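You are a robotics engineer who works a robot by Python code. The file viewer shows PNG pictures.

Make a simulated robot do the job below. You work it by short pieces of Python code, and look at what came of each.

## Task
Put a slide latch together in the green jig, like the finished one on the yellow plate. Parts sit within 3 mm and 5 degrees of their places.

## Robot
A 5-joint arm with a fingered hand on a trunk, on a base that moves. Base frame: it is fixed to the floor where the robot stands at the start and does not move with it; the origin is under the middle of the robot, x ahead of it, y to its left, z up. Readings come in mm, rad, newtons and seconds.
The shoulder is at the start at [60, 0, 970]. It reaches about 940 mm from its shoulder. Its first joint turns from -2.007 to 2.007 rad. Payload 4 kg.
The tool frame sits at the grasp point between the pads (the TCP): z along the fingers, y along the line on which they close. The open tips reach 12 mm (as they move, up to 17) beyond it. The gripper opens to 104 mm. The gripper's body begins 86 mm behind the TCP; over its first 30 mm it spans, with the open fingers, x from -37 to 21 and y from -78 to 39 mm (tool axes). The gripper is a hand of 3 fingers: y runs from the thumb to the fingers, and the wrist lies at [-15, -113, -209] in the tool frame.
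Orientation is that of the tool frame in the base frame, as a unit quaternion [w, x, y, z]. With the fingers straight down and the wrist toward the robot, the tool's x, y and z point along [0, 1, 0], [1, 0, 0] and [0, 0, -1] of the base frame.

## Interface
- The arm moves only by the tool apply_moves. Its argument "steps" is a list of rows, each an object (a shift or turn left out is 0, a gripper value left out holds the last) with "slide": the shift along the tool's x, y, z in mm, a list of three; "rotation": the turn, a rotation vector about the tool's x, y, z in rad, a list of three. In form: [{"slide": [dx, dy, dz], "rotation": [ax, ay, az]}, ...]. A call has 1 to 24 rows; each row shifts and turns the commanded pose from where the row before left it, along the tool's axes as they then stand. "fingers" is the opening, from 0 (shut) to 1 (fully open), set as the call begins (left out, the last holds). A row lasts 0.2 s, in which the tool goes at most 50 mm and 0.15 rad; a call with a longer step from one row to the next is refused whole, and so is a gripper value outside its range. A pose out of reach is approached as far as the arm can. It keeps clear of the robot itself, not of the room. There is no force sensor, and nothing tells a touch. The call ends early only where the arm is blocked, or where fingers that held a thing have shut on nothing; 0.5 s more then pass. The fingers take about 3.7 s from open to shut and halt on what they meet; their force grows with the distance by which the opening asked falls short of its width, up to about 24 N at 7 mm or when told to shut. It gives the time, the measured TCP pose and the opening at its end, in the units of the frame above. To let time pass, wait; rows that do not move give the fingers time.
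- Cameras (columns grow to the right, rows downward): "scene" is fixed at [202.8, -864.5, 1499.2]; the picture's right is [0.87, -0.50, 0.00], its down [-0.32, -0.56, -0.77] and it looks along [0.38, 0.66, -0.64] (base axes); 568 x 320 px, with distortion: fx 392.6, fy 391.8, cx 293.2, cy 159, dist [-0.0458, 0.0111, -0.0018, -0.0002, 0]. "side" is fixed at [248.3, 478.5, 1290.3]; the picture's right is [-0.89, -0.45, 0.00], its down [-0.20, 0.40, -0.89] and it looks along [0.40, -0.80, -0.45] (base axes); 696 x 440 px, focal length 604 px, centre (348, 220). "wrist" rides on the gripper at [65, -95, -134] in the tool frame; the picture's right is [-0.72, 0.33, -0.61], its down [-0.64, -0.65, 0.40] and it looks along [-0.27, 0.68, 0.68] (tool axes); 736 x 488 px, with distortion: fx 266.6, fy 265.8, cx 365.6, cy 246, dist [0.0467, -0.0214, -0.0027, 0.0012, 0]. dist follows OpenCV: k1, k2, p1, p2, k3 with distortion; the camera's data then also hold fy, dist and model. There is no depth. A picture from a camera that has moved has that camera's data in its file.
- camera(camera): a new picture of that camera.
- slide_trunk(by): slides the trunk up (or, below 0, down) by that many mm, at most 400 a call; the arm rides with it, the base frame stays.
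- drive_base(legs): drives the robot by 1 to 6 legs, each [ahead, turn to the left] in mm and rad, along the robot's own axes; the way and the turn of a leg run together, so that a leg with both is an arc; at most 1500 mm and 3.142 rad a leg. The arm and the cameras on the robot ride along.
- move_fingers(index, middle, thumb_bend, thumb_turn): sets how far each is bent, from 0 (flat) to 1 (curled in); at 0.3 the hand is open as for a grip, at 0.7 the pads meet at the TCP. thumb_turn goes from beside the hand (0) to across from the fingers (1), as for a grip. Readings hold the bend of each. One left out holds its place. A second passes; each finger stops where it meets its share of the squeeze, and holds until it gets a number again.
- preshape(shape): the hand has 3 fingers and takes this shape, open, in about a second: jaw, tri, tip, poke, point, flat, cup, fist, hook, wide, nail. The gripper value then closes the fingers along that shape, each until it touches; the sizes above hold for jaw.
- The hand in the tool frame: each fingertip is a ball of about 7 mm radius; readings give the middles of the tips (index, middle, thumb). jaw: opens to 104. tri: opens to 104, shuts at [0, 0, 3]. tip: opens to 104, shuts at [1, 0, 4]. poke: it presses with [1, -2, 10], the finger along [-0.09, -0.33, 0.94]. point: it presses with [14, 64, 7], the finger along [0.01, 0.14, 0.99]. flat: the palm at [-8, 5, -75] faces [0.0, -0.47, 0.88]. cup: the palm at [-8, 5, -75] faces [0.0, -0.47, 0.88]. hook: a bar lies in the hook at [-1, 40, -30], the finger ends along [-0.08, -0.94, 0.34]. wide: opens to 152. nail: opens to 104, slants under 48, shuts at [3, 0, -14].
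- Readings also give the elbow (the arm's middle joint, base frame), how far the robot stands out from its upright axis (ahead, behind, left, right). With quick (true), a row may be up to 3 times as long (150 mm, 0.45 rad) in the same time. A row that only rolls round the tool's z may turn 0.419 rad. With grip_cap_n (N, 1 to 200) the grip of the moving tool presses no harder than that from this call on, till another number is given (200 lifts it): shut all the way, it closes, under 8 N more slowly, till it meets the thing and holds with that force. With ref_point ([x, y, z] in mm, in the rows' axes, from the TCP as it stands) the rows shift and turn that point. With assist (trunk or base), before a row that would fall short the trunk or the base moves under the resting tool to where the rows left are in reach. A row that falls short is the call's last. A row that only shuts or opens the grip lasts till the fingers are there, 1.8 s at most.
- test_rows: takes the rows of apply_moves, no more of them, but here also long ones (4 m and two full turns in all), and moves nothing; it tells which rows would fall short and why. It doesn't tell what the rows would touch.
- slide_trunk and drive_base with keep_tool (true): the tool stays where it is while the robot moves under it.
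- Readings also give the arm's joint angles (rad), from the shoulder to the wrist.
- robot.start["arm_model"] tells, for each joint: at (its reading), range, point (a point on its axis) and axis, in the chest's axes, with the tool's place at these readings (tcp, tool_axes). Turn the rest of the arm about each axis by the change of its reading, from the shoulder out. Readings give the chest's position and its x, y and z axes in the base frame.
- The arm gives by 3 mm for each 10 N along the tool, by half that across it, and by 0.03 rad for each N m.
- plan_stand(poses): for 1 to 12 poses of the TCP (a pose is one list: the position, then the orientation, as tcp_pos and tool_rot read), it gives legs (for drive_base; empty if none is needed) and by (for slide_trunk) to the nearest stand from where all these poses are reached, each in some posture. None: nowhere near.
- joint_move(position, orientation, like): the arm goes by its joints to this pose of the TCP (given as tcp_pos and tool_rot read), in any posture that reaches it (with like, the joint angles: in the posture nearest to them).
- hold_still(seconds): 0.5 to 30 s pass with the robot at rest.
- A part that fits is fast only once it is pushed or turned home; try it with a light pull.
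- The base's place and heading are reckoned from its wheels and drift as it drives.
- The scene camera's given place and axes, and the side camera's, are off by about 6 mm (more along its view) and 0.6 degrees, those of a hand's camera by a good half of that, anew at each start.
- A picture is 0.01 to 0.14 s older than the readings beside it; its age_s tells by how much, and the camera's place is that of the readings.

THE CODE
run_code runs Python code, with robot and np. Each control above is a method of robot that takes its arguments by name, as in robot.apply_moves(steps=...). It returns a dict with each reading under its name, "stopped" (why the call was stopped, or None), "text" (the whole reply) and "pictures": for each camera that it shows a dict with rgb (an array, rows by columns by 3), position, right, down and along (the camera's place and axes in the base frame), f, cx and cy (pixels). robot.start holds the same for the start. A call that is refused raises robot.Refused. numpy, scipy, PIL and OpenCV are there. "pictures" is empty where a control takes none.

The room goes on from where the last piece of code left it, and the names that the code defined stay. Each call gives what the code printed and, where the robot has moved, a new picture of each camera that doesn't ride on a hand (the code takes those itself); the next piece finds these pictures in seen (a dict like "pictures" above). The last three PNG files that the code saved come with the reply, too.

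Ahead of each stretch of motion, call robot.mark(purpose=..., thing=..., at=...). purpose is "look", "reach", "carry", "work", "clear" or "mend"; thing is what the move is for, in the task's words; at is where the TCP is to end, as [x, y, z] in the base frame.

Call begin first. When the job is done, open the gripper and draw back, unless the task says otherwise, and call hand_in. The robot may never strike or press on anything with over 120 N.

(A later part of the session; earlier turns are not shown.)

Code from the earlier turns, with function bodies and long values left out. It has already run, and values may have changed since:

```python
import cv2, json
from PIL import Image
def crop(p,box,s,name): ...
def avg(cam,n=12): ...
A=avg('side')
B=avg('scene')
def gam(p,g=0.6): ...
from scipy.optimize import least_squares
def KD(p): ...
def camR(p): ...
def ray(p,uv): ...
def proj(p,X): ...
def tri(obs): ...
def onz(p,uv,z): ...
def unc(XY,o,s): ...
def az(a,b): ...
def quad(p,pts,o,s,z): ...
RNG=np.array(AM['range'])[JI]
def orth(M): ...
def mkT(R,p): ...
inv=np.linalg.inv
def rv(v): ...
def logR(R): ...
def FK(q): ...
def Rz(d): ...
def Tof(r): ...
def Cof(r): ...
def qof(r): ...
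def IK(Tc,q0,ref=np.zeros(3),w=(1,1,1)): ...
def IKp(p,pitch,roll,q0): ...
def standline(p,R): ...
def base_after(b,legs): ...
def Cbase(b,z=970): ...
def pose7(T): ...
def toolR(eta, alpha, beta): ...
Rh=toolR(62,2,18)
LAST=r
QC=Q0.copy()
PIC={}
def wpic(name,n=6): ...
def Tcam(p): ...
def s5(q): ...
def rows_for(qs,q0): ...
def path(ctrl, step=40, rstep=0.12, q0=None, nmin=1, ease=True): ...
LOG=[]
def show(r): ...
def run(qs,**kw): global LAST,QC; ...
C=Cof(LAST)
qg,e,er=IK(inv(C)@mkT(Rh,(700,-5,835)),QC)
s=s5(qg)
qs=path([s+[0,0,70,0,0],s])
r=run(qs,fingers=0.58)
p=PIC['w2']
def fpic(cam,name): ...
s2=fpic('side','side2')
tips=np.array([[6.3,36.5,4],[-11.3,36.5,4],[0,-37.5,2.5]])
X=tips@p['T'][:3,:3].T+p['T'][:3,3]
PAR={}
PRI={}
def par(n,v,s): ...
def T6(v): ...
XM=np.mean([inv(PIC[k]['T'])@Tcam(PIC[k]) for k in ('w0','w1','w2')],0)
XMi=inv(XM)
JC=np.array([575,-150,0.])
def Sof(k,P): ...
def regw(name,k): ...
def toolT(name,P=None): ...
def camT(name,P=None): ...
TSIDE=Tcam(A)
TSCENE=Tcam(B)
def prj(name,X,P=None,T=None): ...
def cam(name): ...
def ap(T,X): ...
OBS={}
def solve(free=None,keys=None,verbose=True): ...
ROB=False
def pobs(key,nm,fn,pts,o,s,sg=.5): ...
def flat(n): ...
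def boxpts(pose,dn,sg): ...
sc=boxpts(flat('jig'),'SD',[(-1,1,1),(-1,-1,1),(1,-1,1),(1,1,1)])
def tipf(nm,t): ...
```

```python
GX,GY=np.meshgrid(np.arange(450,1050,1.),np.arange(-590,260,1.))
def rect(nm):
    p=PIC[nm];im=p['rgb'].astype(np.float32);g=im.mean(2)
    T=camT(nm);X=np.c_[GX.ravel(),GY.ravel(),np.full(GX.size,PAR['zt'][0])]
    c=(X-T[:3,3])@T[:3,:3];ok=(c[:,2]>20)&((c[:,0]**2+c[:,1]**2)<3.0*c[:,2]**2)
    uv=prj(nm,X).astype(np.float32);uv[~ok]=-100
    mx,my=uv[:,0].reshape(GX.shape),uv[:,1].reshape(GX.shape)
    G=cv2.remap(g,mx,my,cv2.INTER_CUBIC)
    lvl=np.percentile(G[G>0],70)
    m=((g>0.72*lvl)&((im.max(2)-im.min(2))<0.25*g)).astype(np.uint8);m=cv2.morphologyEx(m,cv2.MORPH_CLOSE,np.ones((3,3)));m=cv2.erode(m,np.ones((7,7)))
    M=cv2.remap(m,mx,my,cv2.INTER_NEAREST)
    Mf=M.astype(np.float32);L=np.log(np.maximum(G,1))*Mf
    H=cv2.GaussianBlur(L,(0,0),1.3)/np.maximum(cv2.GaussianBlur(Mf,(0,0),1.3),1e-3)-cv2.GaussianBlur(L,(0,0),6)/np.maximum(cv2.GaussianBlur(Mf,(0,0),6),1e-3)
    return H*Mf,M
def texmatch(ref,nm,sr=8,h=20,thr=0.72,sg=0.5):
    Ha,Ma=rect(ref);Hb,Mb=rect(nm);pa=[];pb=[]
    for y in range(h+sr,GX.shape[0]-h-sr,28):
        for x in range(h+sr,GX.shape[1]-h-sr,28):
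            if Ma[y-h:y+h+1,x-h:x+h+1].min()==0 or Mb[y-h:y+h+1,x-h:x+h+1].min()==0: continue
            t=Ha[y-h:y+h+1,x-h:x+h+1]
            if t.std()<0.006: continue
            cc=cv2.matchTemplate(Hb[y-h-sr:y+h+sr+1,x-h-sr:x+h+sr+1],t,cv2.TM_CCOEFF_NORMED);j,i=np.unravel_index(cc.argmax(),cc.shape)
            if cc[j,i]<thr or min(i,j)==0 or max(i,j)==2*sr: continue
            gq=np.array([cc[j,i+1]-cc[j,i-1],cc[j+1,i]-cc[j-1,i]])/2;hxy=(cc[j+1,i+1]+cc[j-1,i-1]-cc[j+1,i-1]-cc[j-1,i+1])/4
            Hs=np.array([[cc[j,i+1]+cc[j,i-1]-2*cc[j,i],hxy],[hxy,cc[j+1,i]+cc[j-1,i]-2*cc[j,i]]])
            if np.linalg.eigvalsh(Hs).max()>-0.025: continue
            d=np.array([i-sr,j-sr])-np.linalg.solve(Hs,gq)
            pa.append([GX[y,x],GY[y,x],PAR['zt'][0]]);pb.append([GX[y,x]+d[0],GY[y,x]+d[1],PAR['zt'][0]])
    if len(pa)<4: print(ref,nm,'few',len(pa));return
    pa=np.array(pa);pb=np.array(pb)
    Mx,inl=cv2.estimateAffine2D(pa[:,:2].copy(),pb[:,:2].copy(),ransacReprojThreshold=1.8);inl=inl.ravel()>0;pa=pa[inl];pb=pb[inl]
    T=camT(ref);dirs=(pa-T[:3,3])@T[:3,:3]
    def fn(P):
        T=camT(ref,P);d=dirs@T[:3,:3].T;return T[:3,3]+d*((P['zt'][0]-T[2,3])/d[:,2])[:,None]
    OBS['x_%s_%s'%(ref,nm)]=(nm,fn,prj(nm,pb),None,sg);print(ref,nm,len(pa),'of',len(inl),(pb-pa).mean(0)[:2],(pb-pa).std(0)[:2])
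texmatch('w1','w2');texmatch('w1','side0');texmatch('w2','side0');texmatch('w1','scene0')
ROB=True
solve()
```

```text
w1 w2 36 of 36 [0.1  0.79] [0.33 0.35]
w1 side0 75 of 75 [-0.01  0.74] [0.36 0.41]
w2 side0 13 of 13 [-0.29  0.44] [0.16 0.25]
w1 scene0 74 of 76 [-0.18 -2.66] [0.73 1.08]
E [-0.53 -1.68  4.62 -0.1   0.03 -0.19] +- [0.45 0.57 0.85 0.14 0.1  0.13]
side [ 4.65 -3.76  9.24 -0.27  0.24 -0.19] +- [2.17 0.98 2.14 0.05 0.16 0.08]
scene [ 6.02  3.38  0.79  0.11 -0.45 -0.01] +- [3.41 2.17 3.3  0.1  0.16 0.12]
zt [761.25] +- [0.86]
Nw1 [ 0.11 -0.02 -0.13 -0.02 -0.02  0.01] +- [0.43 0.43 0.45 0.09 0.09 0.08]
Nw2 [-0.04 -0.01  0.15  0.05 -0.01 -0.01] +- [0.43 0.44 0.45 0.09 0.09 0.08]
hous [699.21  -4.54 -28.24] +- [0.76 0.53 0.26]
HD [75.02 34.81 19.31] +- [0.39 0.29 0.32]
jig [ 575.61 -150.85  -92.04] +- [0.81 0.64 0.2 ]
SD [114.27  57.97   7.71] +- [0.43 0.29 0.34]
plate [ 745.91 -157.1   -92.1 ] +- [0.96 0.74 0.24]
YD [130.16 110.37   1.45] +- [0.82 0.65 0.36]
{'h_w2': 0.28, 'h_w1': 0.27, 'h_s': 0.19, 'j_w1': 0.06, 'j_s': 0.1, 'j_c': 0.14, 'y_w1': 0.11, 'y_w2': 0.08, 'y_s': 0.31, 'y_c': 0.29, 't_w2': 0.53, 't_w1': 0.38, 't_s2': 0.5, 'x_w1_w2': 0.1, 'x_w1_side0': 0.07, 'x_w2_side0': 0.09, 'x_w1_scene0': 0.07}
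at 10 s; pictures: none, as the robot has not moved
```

```python
def setCe(nm):
    global CE
    CE=toolT(nm)@inv(FK(QC))
def hts(T,tips): return ap(T,np.array(tips,float))[:,2]-PAR['zt'][0]
setCe('w2')
ref=np.array([-1.2,0,3.3]);tipsH=[[6.3,24.5,4],[-11.3,24.5,4],[0,-24.5,2.5]]
Rh=toolR(PAR['hous'][2]+90,2,18);pc=np.r_[PAR['hous'][:2],PAR['zt'][0]+14.5]
qg,e,er=IK(inv(CE)@mkT(Rh,pc-Rh@ref),QC,ref,w=(1,1,4));Tg=CE@FK(qg);print(e,er,Tg[:3,3],hts(Tg,tipsH),ap(inv(flat('hous')(PAR))@Tg,np.array(tipsH)))
def mark(pu,th,q): robot.mark(purpose=pu,thing=th,at=[round(float(v),1) for v in (Cof(LAST)@FK(q))[:3,3]])
mark('reach','latch housing',qg)
r=run(path([s5(qg)],step=18))
p=wpic('w3');regw('w3',1);texmatch('w1','w3');texmatch('w2','w3');solve(verbose=['Nw3','zt','E'])
print(ap(inv(flat('hous')(PAR))@toolT('w3'),np.array(tipsH)))
crop(gam(p,.5),(270,220,450,400),6,'a.png')
```

```text
0.0003736784057676695 [ 0.41 -0.77  0.04] [697.39  -3.45 778.54] [10.94 16.14 15.58] [[ -6.72  24.48  10.94]
 [ 10.09  24.46  16.14]
 [ -1.62 -24.47  15.58]]
stopped None t 11.0 tcp [696.3, -4.6, 778.1] meas-cmd [ 0.25  0.93 -0.83] [-0.12 -0.12  0.32] dq mrad [-0.93 -2.7   7.71 -4.81 -4.76] 
 gap 58.6 [0.47, 0.47, 0.48, 1.0] [[6.6, 36.8, 5.0], [-11.4, 37.1, 4.1], [0.0, -38.8, 1.9]]
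w1 w3 27 of 27 [ 0.2  -1.55] [0.19 0.23]
w2 w3 30 of 30 [ 0.14 -1.63] [0.25 0.27]
E [-0.61 -1.86  5.   -0.15  0.07 -0.19] +- [0.41 0.54 0.8  0.13 0.09 0.12]
zt [761.21] +- [0.7]
Nw3 [ 0.47  0.66 -0.31 -0.03 -0.05 -0.  ] +- [0.33 0.33 0.38 0.08 0.09 0.07]
{'h_w2': 0.28, 'h_w1': 0.27, 'h_s': 0.19, 'j_w1': 0.06, 'j_s': 0.11, 'j_c': 0.14, 'y_w1': 0.11, 'y_w2': 0.09, 'y_s': 0.31, 'y_c': 0.29, 't_w2': 0.54, 't_w1': 0.39, 't_s2': 0.46, 'x_w1_w2': 0.1, 'x_w1_side0': 0.07, 'x_w2_side0': 0.09, 'x_w1_scene0': 0.07, 'x_w1_w3': 0.09, 'x_w2_w3': 0.07}
[[ -8.78  23.84  11.27]
 [  8.01  23.97  16.55]
 [ -3.26 -25.06  15.93]]
at 11 s; pictures: scene, side, a.png
```

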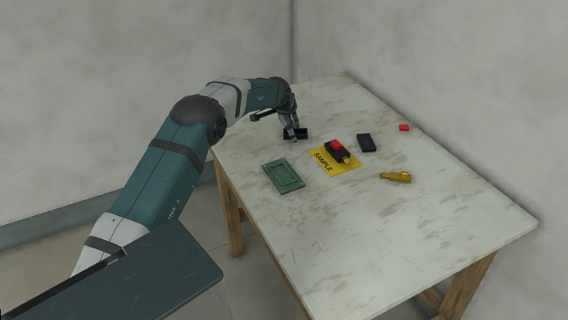

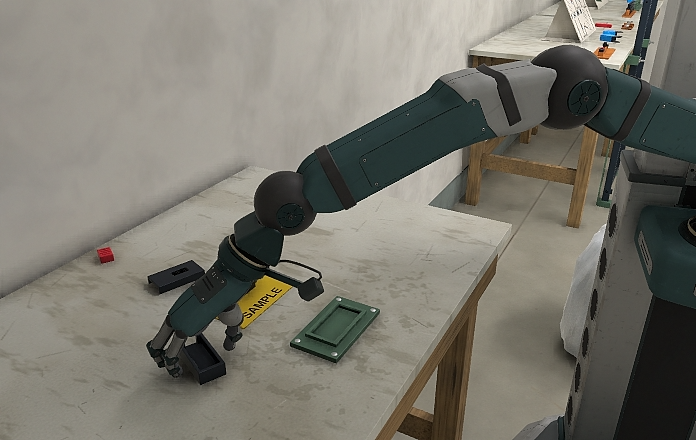

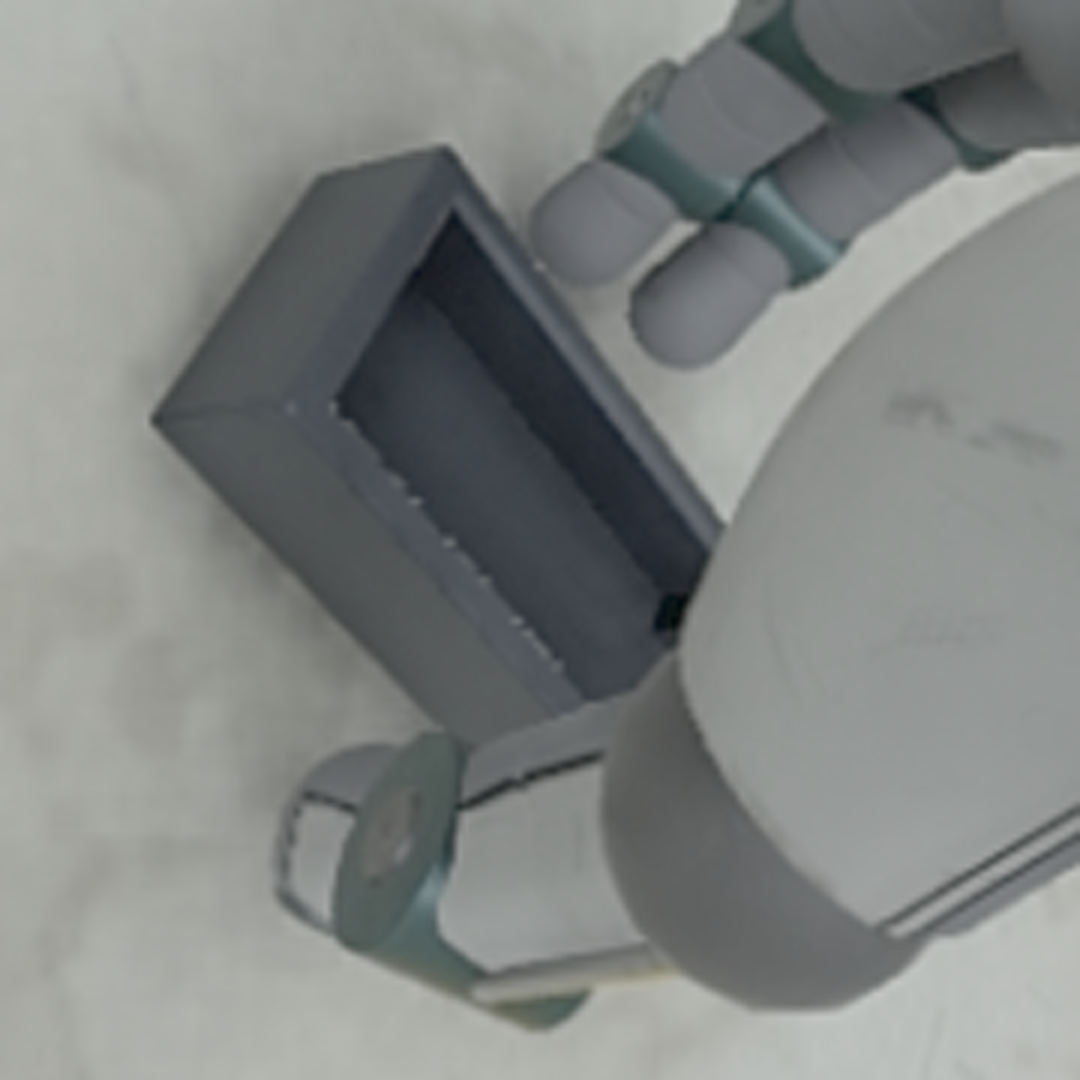

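```python
pobs('h_w3','w3',boxpts(flat('hous'),'HD',[(-1,1,1),(-1,1,0),(-1,-1,0),(-1,-1,1)]),[(447,143),(320,175),(149,418),(290,407)],(270,220),6)
r=run([QC],fingers=0.0,grip_cap_n=12)
p=wpic('w4');regw('w4',1);crop(gam(p,.5),(270,220,450,400),6,'a.png')
s4=fpic('side','side4');crop(gam(s4,.6),(135,290,255,400),9,'b.png')
```

```text
stopped None t 12.9 tcp [696.4, -4.5, 778.3] meas-cmd [ 0.35  0.93 -0.63] [ 0.08 -0.29  0.36] dq mrad [-0.93 -2.7   5.71 -4.81 -4.76] 
 gap 32.4 [0.59, 0.59, 0.57, 1.0] [[5.6, 21.7, 4.2], [-10.8, 22.5, 4.2], [-0.1, -23.4, 2.7]]
at 13 s; pictures: scene, side, a.png, b.png
```

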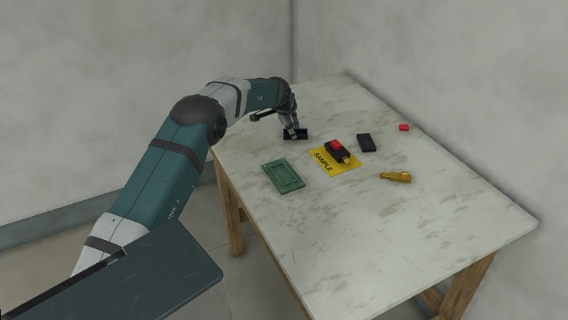

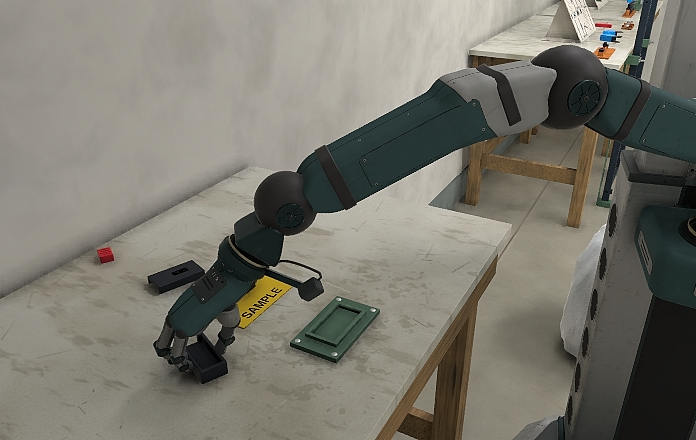

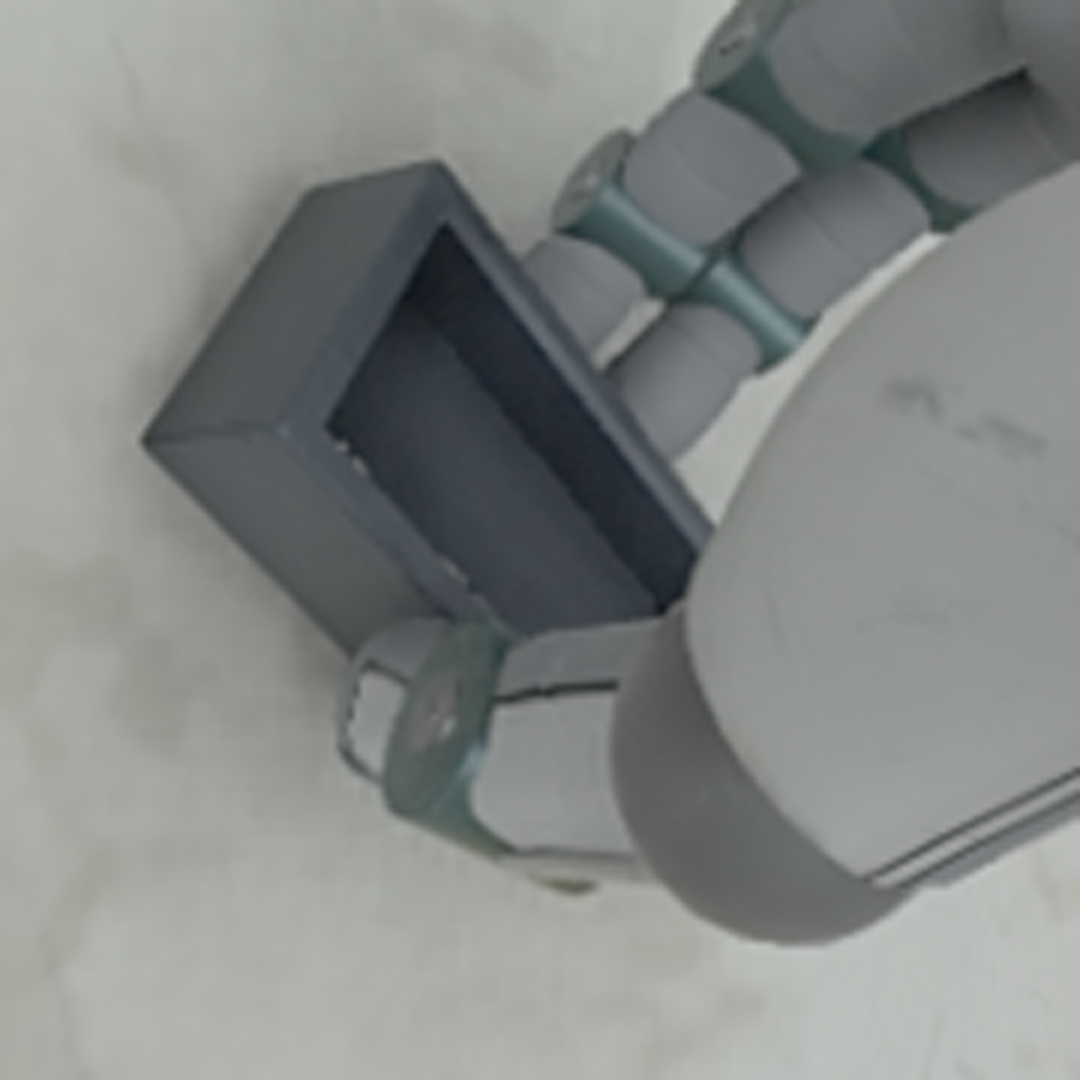

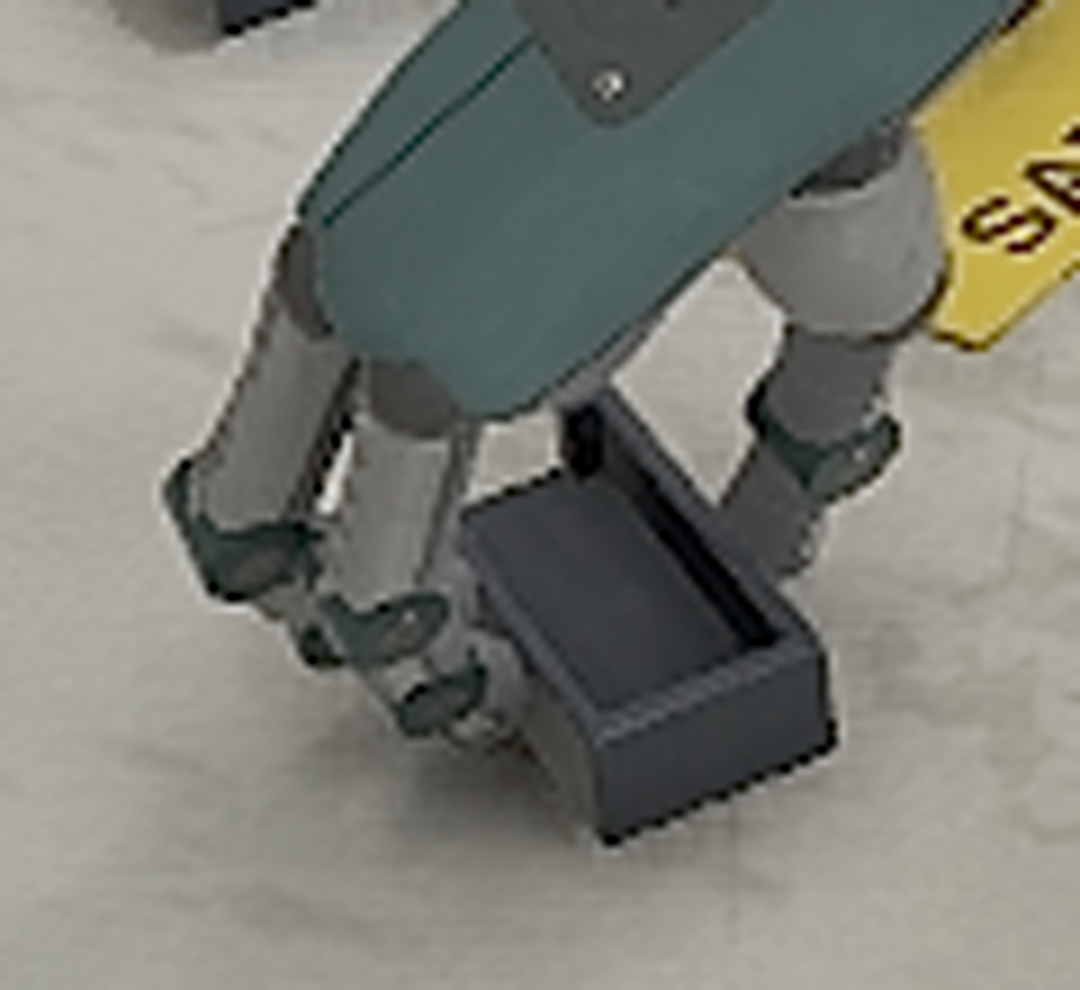

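```python
GH=inv(toolT('w3'))@flat('hous')(PAR)   # housing in tool frame (first guess)
def jigT(P=None,dz=0):
    P=PAR if P is None else P
    return mkT(Rz(P['jig'][2]),[P['jig'][0],P['jig'][1],P['zt'][0]+dz])
def base_now(k):
    C=Sof(k,PAR)@Cof(LAST);return np.array([C[0,3],C[1,3],np.arctan2(C[1,0],C[0,0])])
def stand_for(T,d,hd,flip=False):
    w,a=standline(T[:3,3],T[:3,:3]);a=np.radians(a+(180 if flip else 0));sh=w[:2]-d*np.array([np.cos(a),np.sin(a)]);h=np.radians(hd)
    return np.r_[sh-60*np.array([np.cos(h),np.sin(h)]),h]
def biarc(b0,b1,sgn):
    L=np.linalg.norm(b1[:2]-b0[:2])
    s=least_squares(lambda x:(base_after(b0,[[x[0],x[1]],[x[0],x[2]]])-b1)*[1,1,300],[sgn*L/2,.01,.01])
    x=s.x;return [[float(x[0]),float(x[1])],[float(x[0]),float(x[2])]]
Tp=jigT(dz=6+45)@inv(GH)
b0=base_now(1);b1=stand_for(Tp,400,74);print(b0,b1,biarc(b0,b1,1))
qg,e,er=IK(inv(Cbase(b1))@Tp,QC);print(qg,e,er,(Cof(LAST)@FK(qg))[:3,3])
s0=s5(QC);s=s5(qg)
qs=path([s0+[0,0,110,0,0],s+[0,0,50,0,0],s],step=38);print(len(qs),np.array([(Cof(LAST)@FK(q))[:3,3] for q in qs]))
```

```text
[ 110.4  -546.5     1.78] [89.28 13.75  1.29] [[283.3374737582897, -0.09238608740819357], [283.3374737582897, -0.3912830259638647]]
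[ 1.72  0.31  2.12  0.03 -0.5 ] 1.2650877976593942e-06 [-0. -0.  0.] [ 615.65 -462.8   830.4 ]
15 [[ 695.54   -8.33  793.59]
 [ 692.23  -27.16  816.42]
 [ 686.51  -59.74  834.2 ]
 [ 680.3   -95.02  845.7 ]
 [ 673.93 -131.27  853.63]
 [ 667.49 -167.95  859.16]
 [ 661.   -204.85  862.84]
 [ 654.49 -241.88  865.  ]
 [ 647.97 -278.95  865.76]
 [ 641.45 -316.03  865.16]
 [ 634.94 -353.06  863.07]
 [ 628.46 -389.93  859.12]
 [ 622.05 -426.38  852.25]
 [ 617.18 -454.1   841.81]
 [ 615.65 -462.8   830.4 ]]
at 13 s; pictures: none, as the robot has not moved
```

```python
mark('carry','latch housing',qg)
r=run(qs)
p=wpic('w5');regw('w5',1);crop(gam(p,.5),(270,220,450,400),6,'a.png');crop(gam(p,.7),(0,0,736,488),2,'b.png')
```

```text
stopped None t 16.5 tcp [614.0, -460.3, 830.3] meas-cmd [-1.65  2.59 -0.1 ] [ 0.08  0.08 -0.  ] dq mrad [-3.02 -3.01  2.43  5.12  1.32] 
 gap 30.9 [0.6, 0.59, 0.57, 1.0] [[4.7, 20.9, 3.8], [-11.8, 21.4, 3.7], [0.3, -25.1, 2.8]]
at 17 s; pictures: scene, side, a.png, b.png
```

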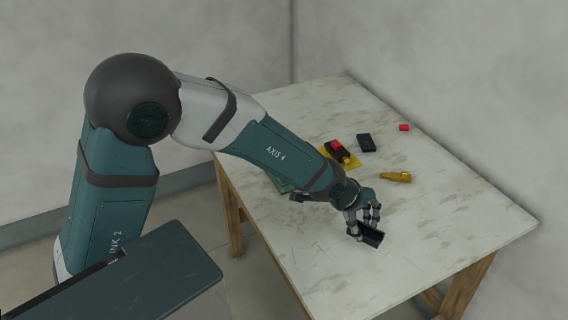

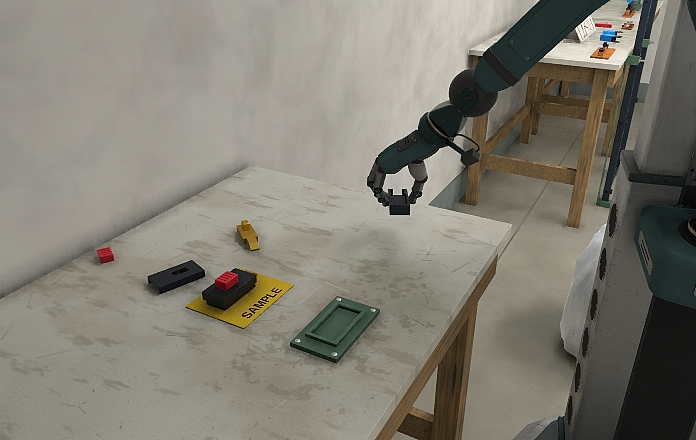

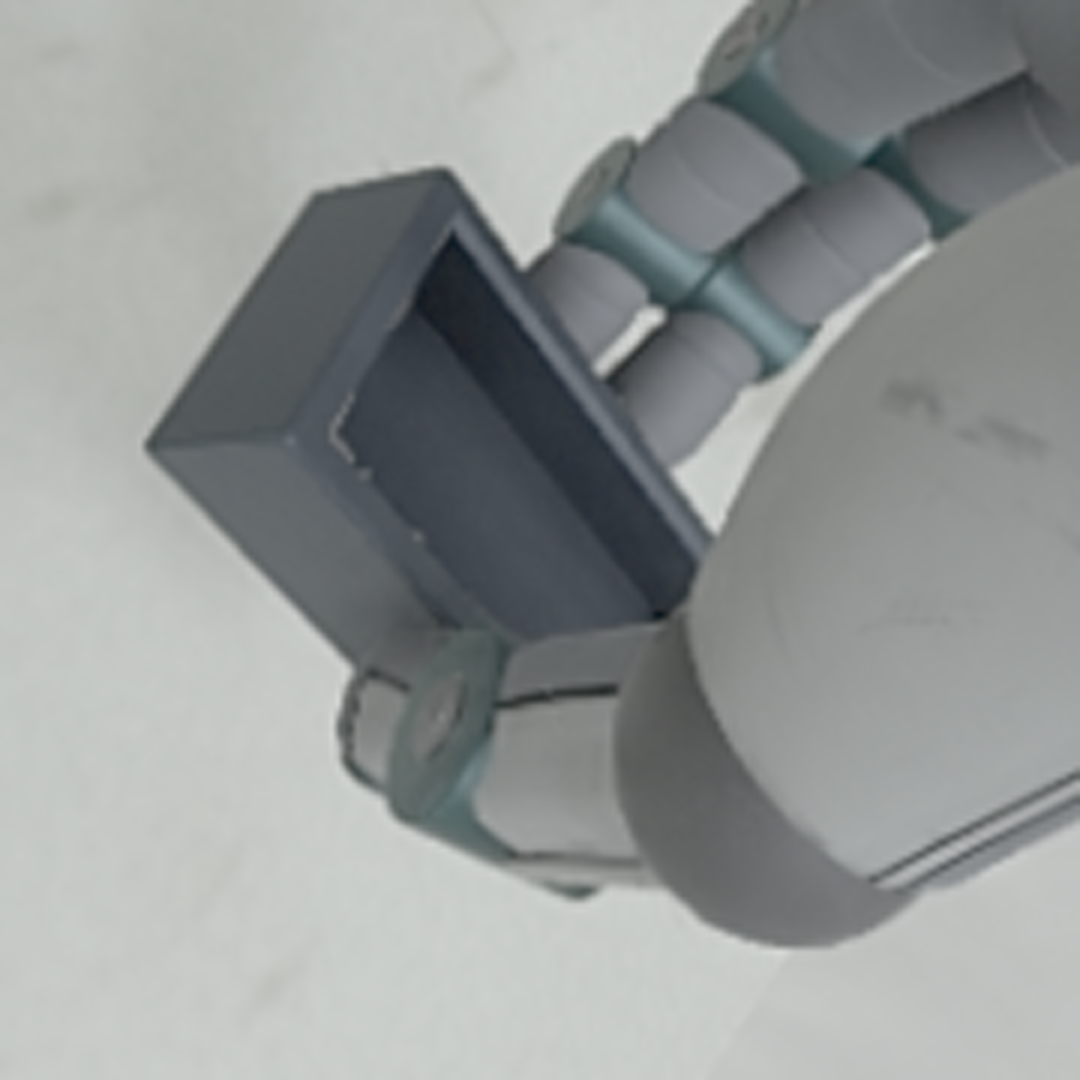

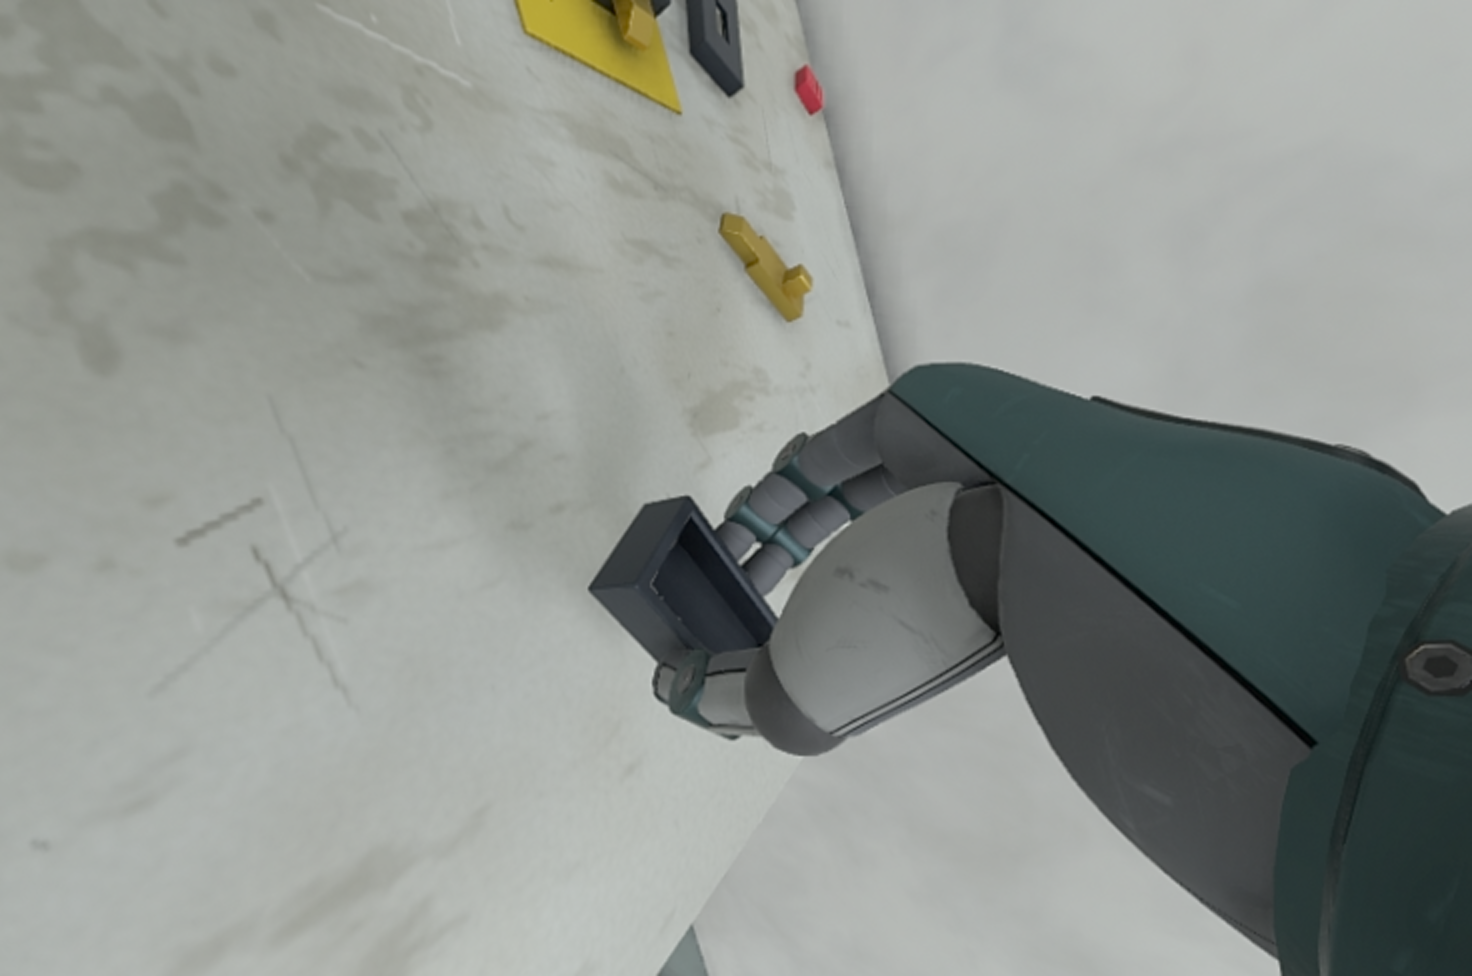

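```python
from scipy.ndimage import map_coordinates
def box_edges(lo,hi):
    E=[];b=np.array([lo,hi],float)
    for ax in range(3):
        o=[i for i in range(3) if i!=ax]
        for i in (0,1):
            for j in (0,1):
                a=np.zeros((2,3));a[:,ax]=b[:,ax];a[:,o[0]]=b[i,o[0]];a[:,o[1]]=b[j,o[1]];E.append(a)
    return E
def hidden(X,c,boxes,eps=0.25):
    h=np.zeros(len(X),bool);d=c-X;d=d/np.linalg.norm(d,axis=1)[:,None];d[np.abs(d)<1e-9]=1e-9
    for lo,hi in boxes:
        t1=(np.array(lo)+eps-X)/d;t2=(np.array(hi)-eps-X)/d
        tn=np.minimum(t1,t2).max(1);tf=np.maximum(t1,t2).min(1);h|=(tf>np.maximum(tn,0))
    return h
def M_hous(P):
    L,Wd,H=P['HD'];b=((-L/2,-Wd/2,0),(L/2,Wd/2,H));return np.array(box_edges(*b)),[b]
def samples(nm,model,pose,sp=2.0,end=1.8,occ=()):
    E,bx=model(PAR);T=pose(PAR);cw=camT(nm)[:3,3];c=ap(inv(T),cw)[0];idx=[];ts=[]
    for i,e in enumerate(E):
        uv=prj(nm,ap(T,e));L=np.linalg.norm(uv[1]-uv[0])
        if L<2*end+.5: continue
        t=np.linspace(end/L,1-end/L,max(1,int((L-2*end)/sp)+1));idx+=[i]*len(t);ts+=list(t)
    idx=np.array(idx);ts=np.array(ts)[:,None];X=E[idx,0]*(1-ts)+E[idx,1]*ts;ok=~hidden(X,c,bx)
    for m2,p2 in occ:
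        T2=inv(p2(PAR));ok&=~hidden(ap(T2@T,X),ap(T2,cw)[0],m2(PAR)[1],-1.0)
    return E,T,idx[ok],ts[ok],X[ok]
def inpoly(uv,polys):
    m=np.zeros(len(uv),bool)
    for pl in polys: m|=np.array([cv2.pointPolygonTest(np.array(pl,np.float32),(float(a),float(b)),False)>=0 for a,b in uv])
    return m
def edgeobs(key,nm,model,pose,rad=2.0,thr=10,mask=(),sg=.5,occ=(),chan=None,only=None):
    E,T,idx,ts,X=samples(nm,model,pose,occ=occ)
    uv=prj(nm,ap(T,X));d=E[idx,1]-E[idx,0];t=prj(nm,ap(T,X+d*1e-3))-uv;t/=np.linalg.norm(t,axis=1)[:,None];n=np.c_[-t[:,1],t[:,0]]
    im=PIC[nm]['rgb'].astype(float);im=im.mean(2) if chan is None else im@np.array(chan,float)
    s=np.arange(-rad-.5,rad+.51,.1);prof=0
    for o in (-1,0,1):
        q=uv[:,None]+n[:,None]*s[None,:,None]+o*t[:,None];prof=prof+map_coordinates(im,[q[...,1],q[...,0]],order=3,mode='nearest')/3
    g=np.abs(prof[:,10:]-prof[:,:-10]);sc=s[5:-5];k=g.argmax(1)
    Hh,Ww=im.shape
    ok=(g.max(1)>thr)&(k>0)&(k<len(sc)-1)&~inpoly(uv,mask)&(uv[:,0]>3)&(uv[:,1]>3)&(uv[:,0]<Ww-4)&(uv[:,1]<Hh-4)
    if only is not None: ok&=np.isin(idx,only)
    i2=idx[ok];t2=ts[ok]
    def fn(P):
        E=model(P)[0];return ap(pose(P),E[i2,0]*(1-t2)+E[i2,1]*t2)
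    OBS[key]=(nm,fn,(uv+n*sc[k][:,None])[ok],n[ok],sg);return ok.sum()
def overlay(nm,items,box,s,fname,keys=(),g=.55):
    x0,y0,x1,y1=box
    c=np.clip(cv2.resize(np.ascontiguousarray(gam(PIC[nm],g)[y0:y1,x0:x1]),None,fx=s,fy=s,interpolation=cv2.INTER_CUBIC),0,255).astype(np.uint8).copy()
    cols=[(255,0,0),(0,80,255),(255,0,255),(0,255,255)]
    for j,(model,pose) in enumerate(items):
        E,T,idx,ts,X=samples(nm,model,pose,sp=8/s,end=0.01)
        for u in (prj(nm,ap(T,X))-[x0,y0]+.5)*s-.5: cv2.circle(c,(int(round(u[0])),int(round(u[1]))),1,cols[j%4],-1)
    for k in keys:
        for u in (OBS[k][2]-[x0,y0]+.5)*s-.5: cv2.circle(c,(int(round(u[0])),int(round(u[1]))),2,(0,255,0),-1)
    Image.fromarray(c).save(fname)
def cpoly(pts,o,s): return [unc(q,o,s) for q in pts]
def held(nm,G,pn): 
    G=G.copy();return lambda P: toolT(nm,P)@G@T6(P[pn])
m3=[cpoly([(250,900),(290,760),(430,715),(470,735),(640,670),(700,540),(800,350),(1080,150),(1080,1080),(300,1080)],(270,220),6),cpoly([(515,200),(530,290),(620,300),(620,180)],(270,220),6)]
m2=[cpoly([(690,1000),(690,880),(690,810),(1376,700),(1376,1000)],(228,240),8)]
m5=[cpoly([(320,760),(340,650),(420,600),(520,625),(680,590),(720,500),(800,350),(1080,150),(1080,1080),(300,1080)],(270,220),6),cpoly([(495,265),(665,490),(760,400),(600,220)],(270,220),6)]
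texmatch('w1','w5');texmatch('side0','w5')
fpic('side','side5');fpic('scene','scene5')
par('g5',[0,-3,0,0,0,0],[3,3,3,3,3,3])
for it in range(3):
    edgeobs('e_h2','w2',M_hous,flat('hous'),mask=m2,thr=25);edgeobs('e_h3','w3',M_hous,flat('hous'),mask=m3,thr=25);edgeobs('e_h1','w1',M_hous,flat('hous'),thr=25,rad=1.5);edgeobs('e_hs','side0',M_hous,flat('hous'),thr=40,rad=1.5)
    edgeobs('e_h5','w5',M_hous,held('w5',GH,'g5'),mask=m5,thr=25,rad=3 if it==0 else 2);edgeobs('e_hs5','side5',M_hous,held('w5',GH,'g5'),thr=60,rad=1.5,mask=[[(380,180),(420,180),(420,204),(380,204)]])
    for k in ('h_w1','h_w2','h_w3','h_s'): OBS.pop(k,None)
    solve(verbose=(it==2))
overlay('w5',[(M_hous,held('w5',GH,'g5'))],(280,235,410,350),8,'a.png',['e_h5'])
overlay('side5',[(M_hous,held('w5',GH,'g5'))],(370,170,430,225),14,'b.png',['e_hs5'])
overlay('w3',[(M_hous,flat('hous'))],(280,235,410,350),8,'c.png',['e_h3'])
```

```text
w1 w5 13 of 13 [ 0.58 -1.62] [0.27 0.08]
side0 w5 44 of 44 [ 0.81 -1.58] [0.44 0.52]
E [-0.51 -1.45  4.63 -0.03  0.04 -0.28] +- [0.37 0.4  0.66 0.09 0.07 0.08]
side [ 6.12 -3.48  9.87 -0.24  0.13 -0.21] +- [1.15 0.76 1.15 0.03 0.07 0.04]
scene [ 7.99  3.24 -1.06  0.07 -0.51 -0.06] +- [2.55 2.07 1.74 0.1  0.12 0.07]
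zt [760.99] +- [0.63]
Nw1 [-0.48 -0.12 -0.21  0.03 -0.03  0.02] +- [0.33 0.31 0.37 0.07 0.07 0.06]
Nw2 [-0.33 -0.42  0.48  0.08 -0.    0.01] +- [0.32 0.32 0.28 0.07 0.07 0.06]
hous [699.58  -5.12 -28.28] +- [0.66 0.43 0.12]
HD [75.14 35.39 19.19] +- [0.22 0.12 0.14]
jig [ 576.1  -151.73  -91.95] +- [0.6  0.42 0.13]
SD [114.37  58.02   7.67] +- [0.34 0.25 0.31]
plate [ 746.56 -157.75  -92.01] +- [0.78 0.58 0.19]
YD [130.31 110.48   1.44] +- [0.76 0.59 0.35]
Nw3 [ 0.59  0.69  0.04 -0.05 -0.03  0.02] +- [0.32 0.33 0.3  0.07 0.08 0.06]
Nw4 [0. 0. 0. 0. 0. 0.] +- [0.5  0.5  0.5  0.12 0.12 0.12]
Nw5 [ 0.18 -0.1  -0.44 -0.03  0.02 -0.06] +- [0.44 0.46 0.33 0.07 0.09 0.07]
g5 [ 0.38 -3.23  1.03 -1.25  0.62 -0.1 ] +- [0.51 0.6  0.65 0.75 0.54 0.45]
{'j_w1': 0.06, 'j_s': 0.11, 'j_c': 0.14, 'y_w1': 0.11, 'y_w2': 0.09, 'y_s': 0.32, 'y_c': 0.28, 't_w2': 0.56, 't_w1': 0.34, 't_s2': 0.5, 'x_w1_w2': 0.11, 'x_w1_side0': 0.08, 'x_w2_side0': 0.08, 'x_w1_scene0': 0.07, 'x_w1_w3': 0.1, 'x_w2_w3': 0.08, 'x_w1_w5': 0.07, 'x_side0_w5': 0.13, 'e_h2': 0.08, 'e_h3': 0.08, 'e_h1': 0.25, 'e_hs': 0.16, 'e_h5': 0.29, 'e_hs5': 0.24}
at 17 s; pictures: a.png, b.png, c.png
```

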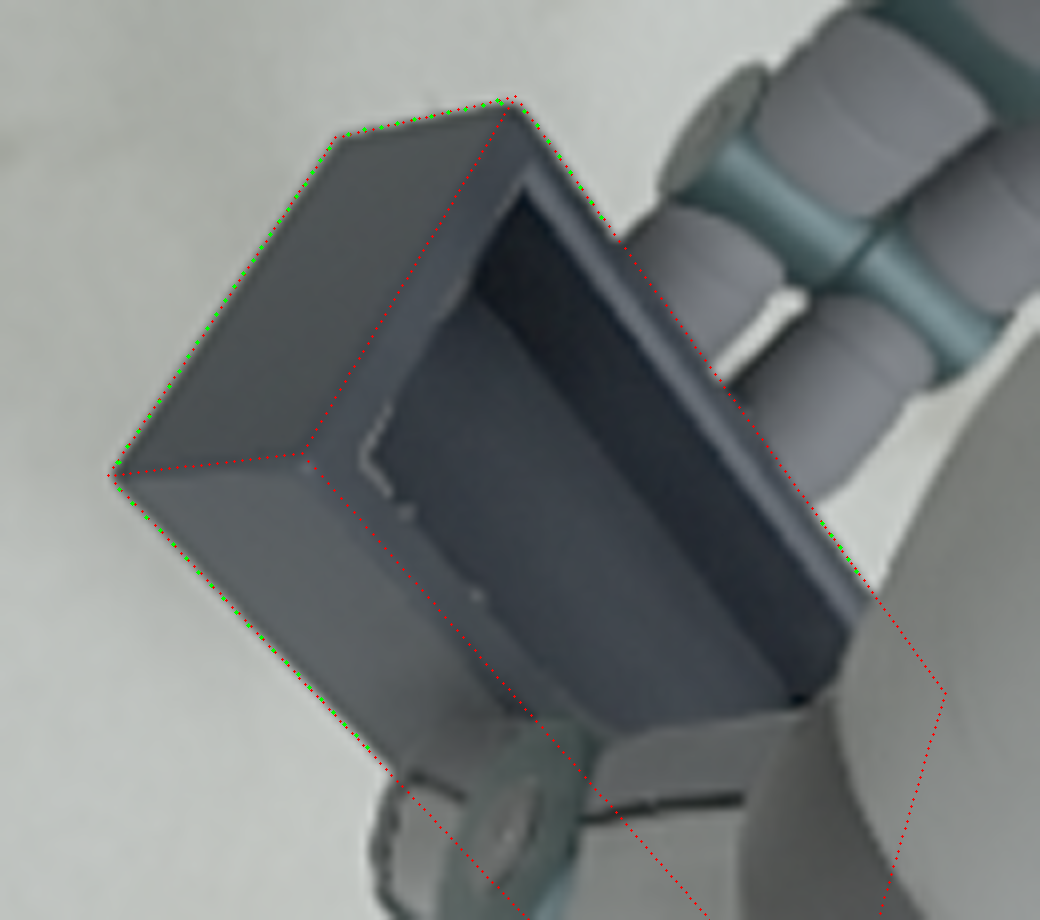

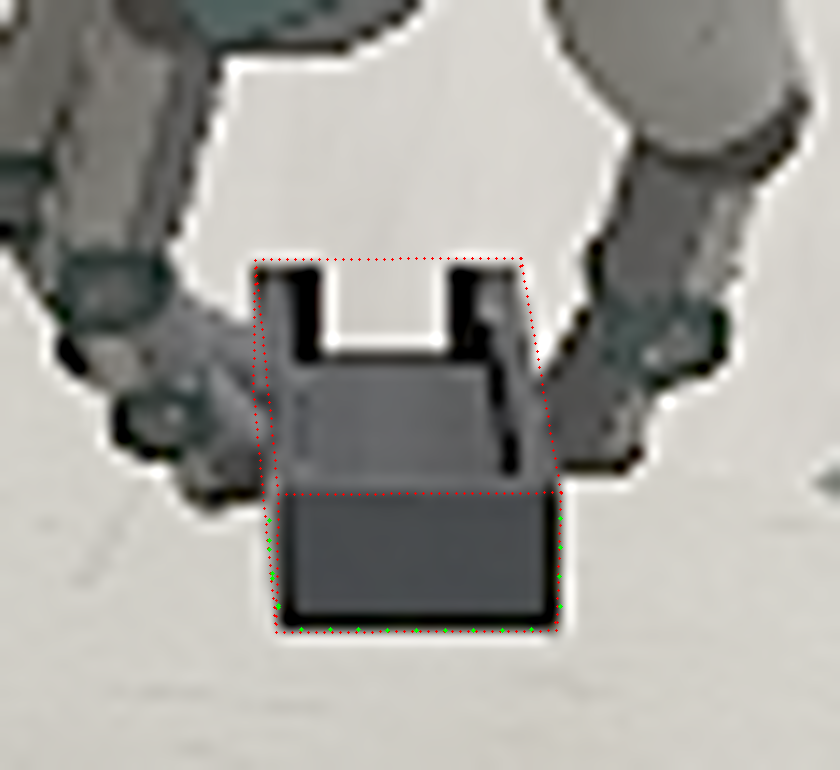

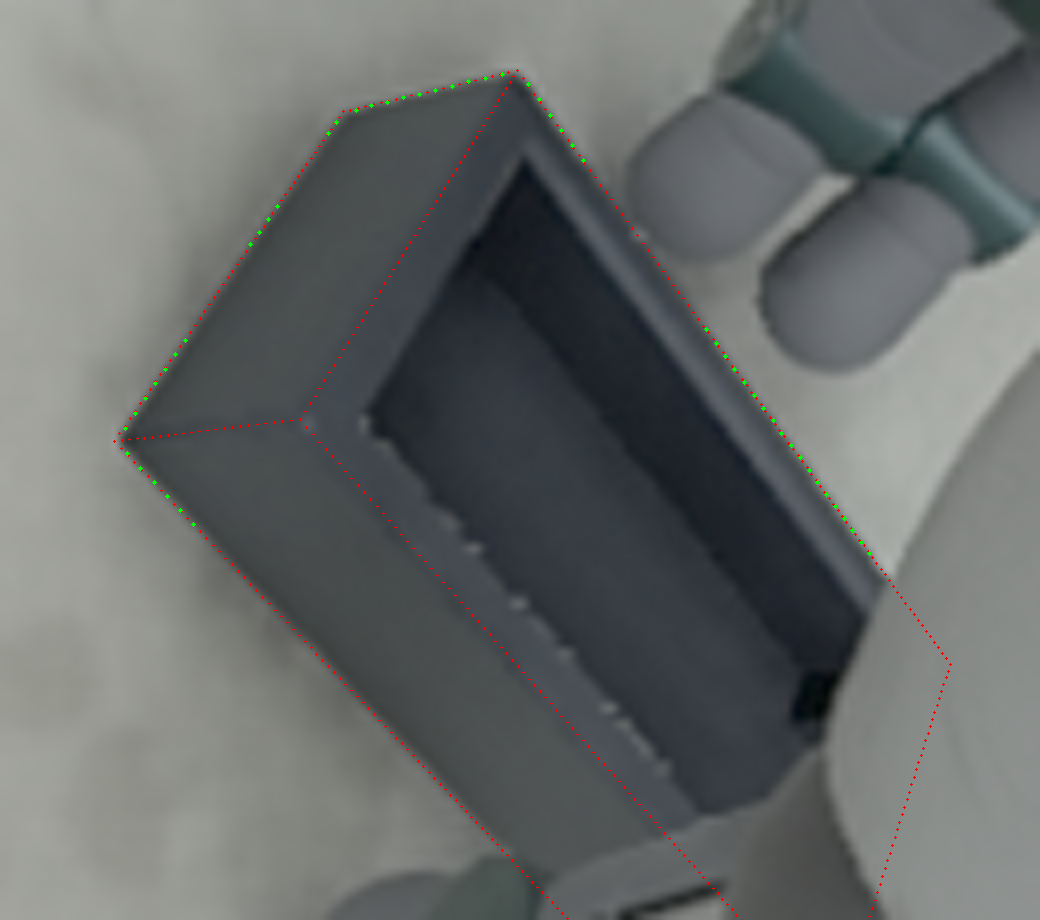

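```python
G5=GH@T6([.3,-3.2,.6,-.8,.4,-.1])
Tp=jigT(dz=6+45)@inv(G5)
b0=base_now(1);b1=stand_for(Tp,400,74);legs=biarc(b0,b1,1);print(b1,legs)
robot.mark(purpose='carry',thing='latch housing',at=[round(float(v)) for v in Tp[:3,3]])
r=robot.drive_base(legs=legs);LAST=r;show(r);print(r['robot x, y, heading'],r['stands out'])
p=wpic('w6');regw('w6',2);fpic('side','side6');fpic('scene','scene6')
crop(gam(p,.6),(200,200,450,430),5,'a.png')
```

```text
[88.91 13.42  1.29] [[283.23302634633586, -0.09104085982406135], [283.23302634633586, -0.3926282484807613]]
stopped None t 20.1 tcp [574.6, -138.2, 829.6] meas-cmd [0.49 1.47 0.6 ] [-0.01  0.04  0.1 ] dq mrad [-1.02 -3.01  2.43  1.12  0.32] 
 gap 29.6 [0.59, 0.59, 0.57, 1.0] [[5.6, 20.5, 4.4], [-11.8, 21.4, 3.7], [0.3, -25.1, 2.8]]
[88.7, 28.8, 1.285] [286.0, 286.0, 326.0, 571.0]
at 20 s; pictures: scene, side, a.png
```

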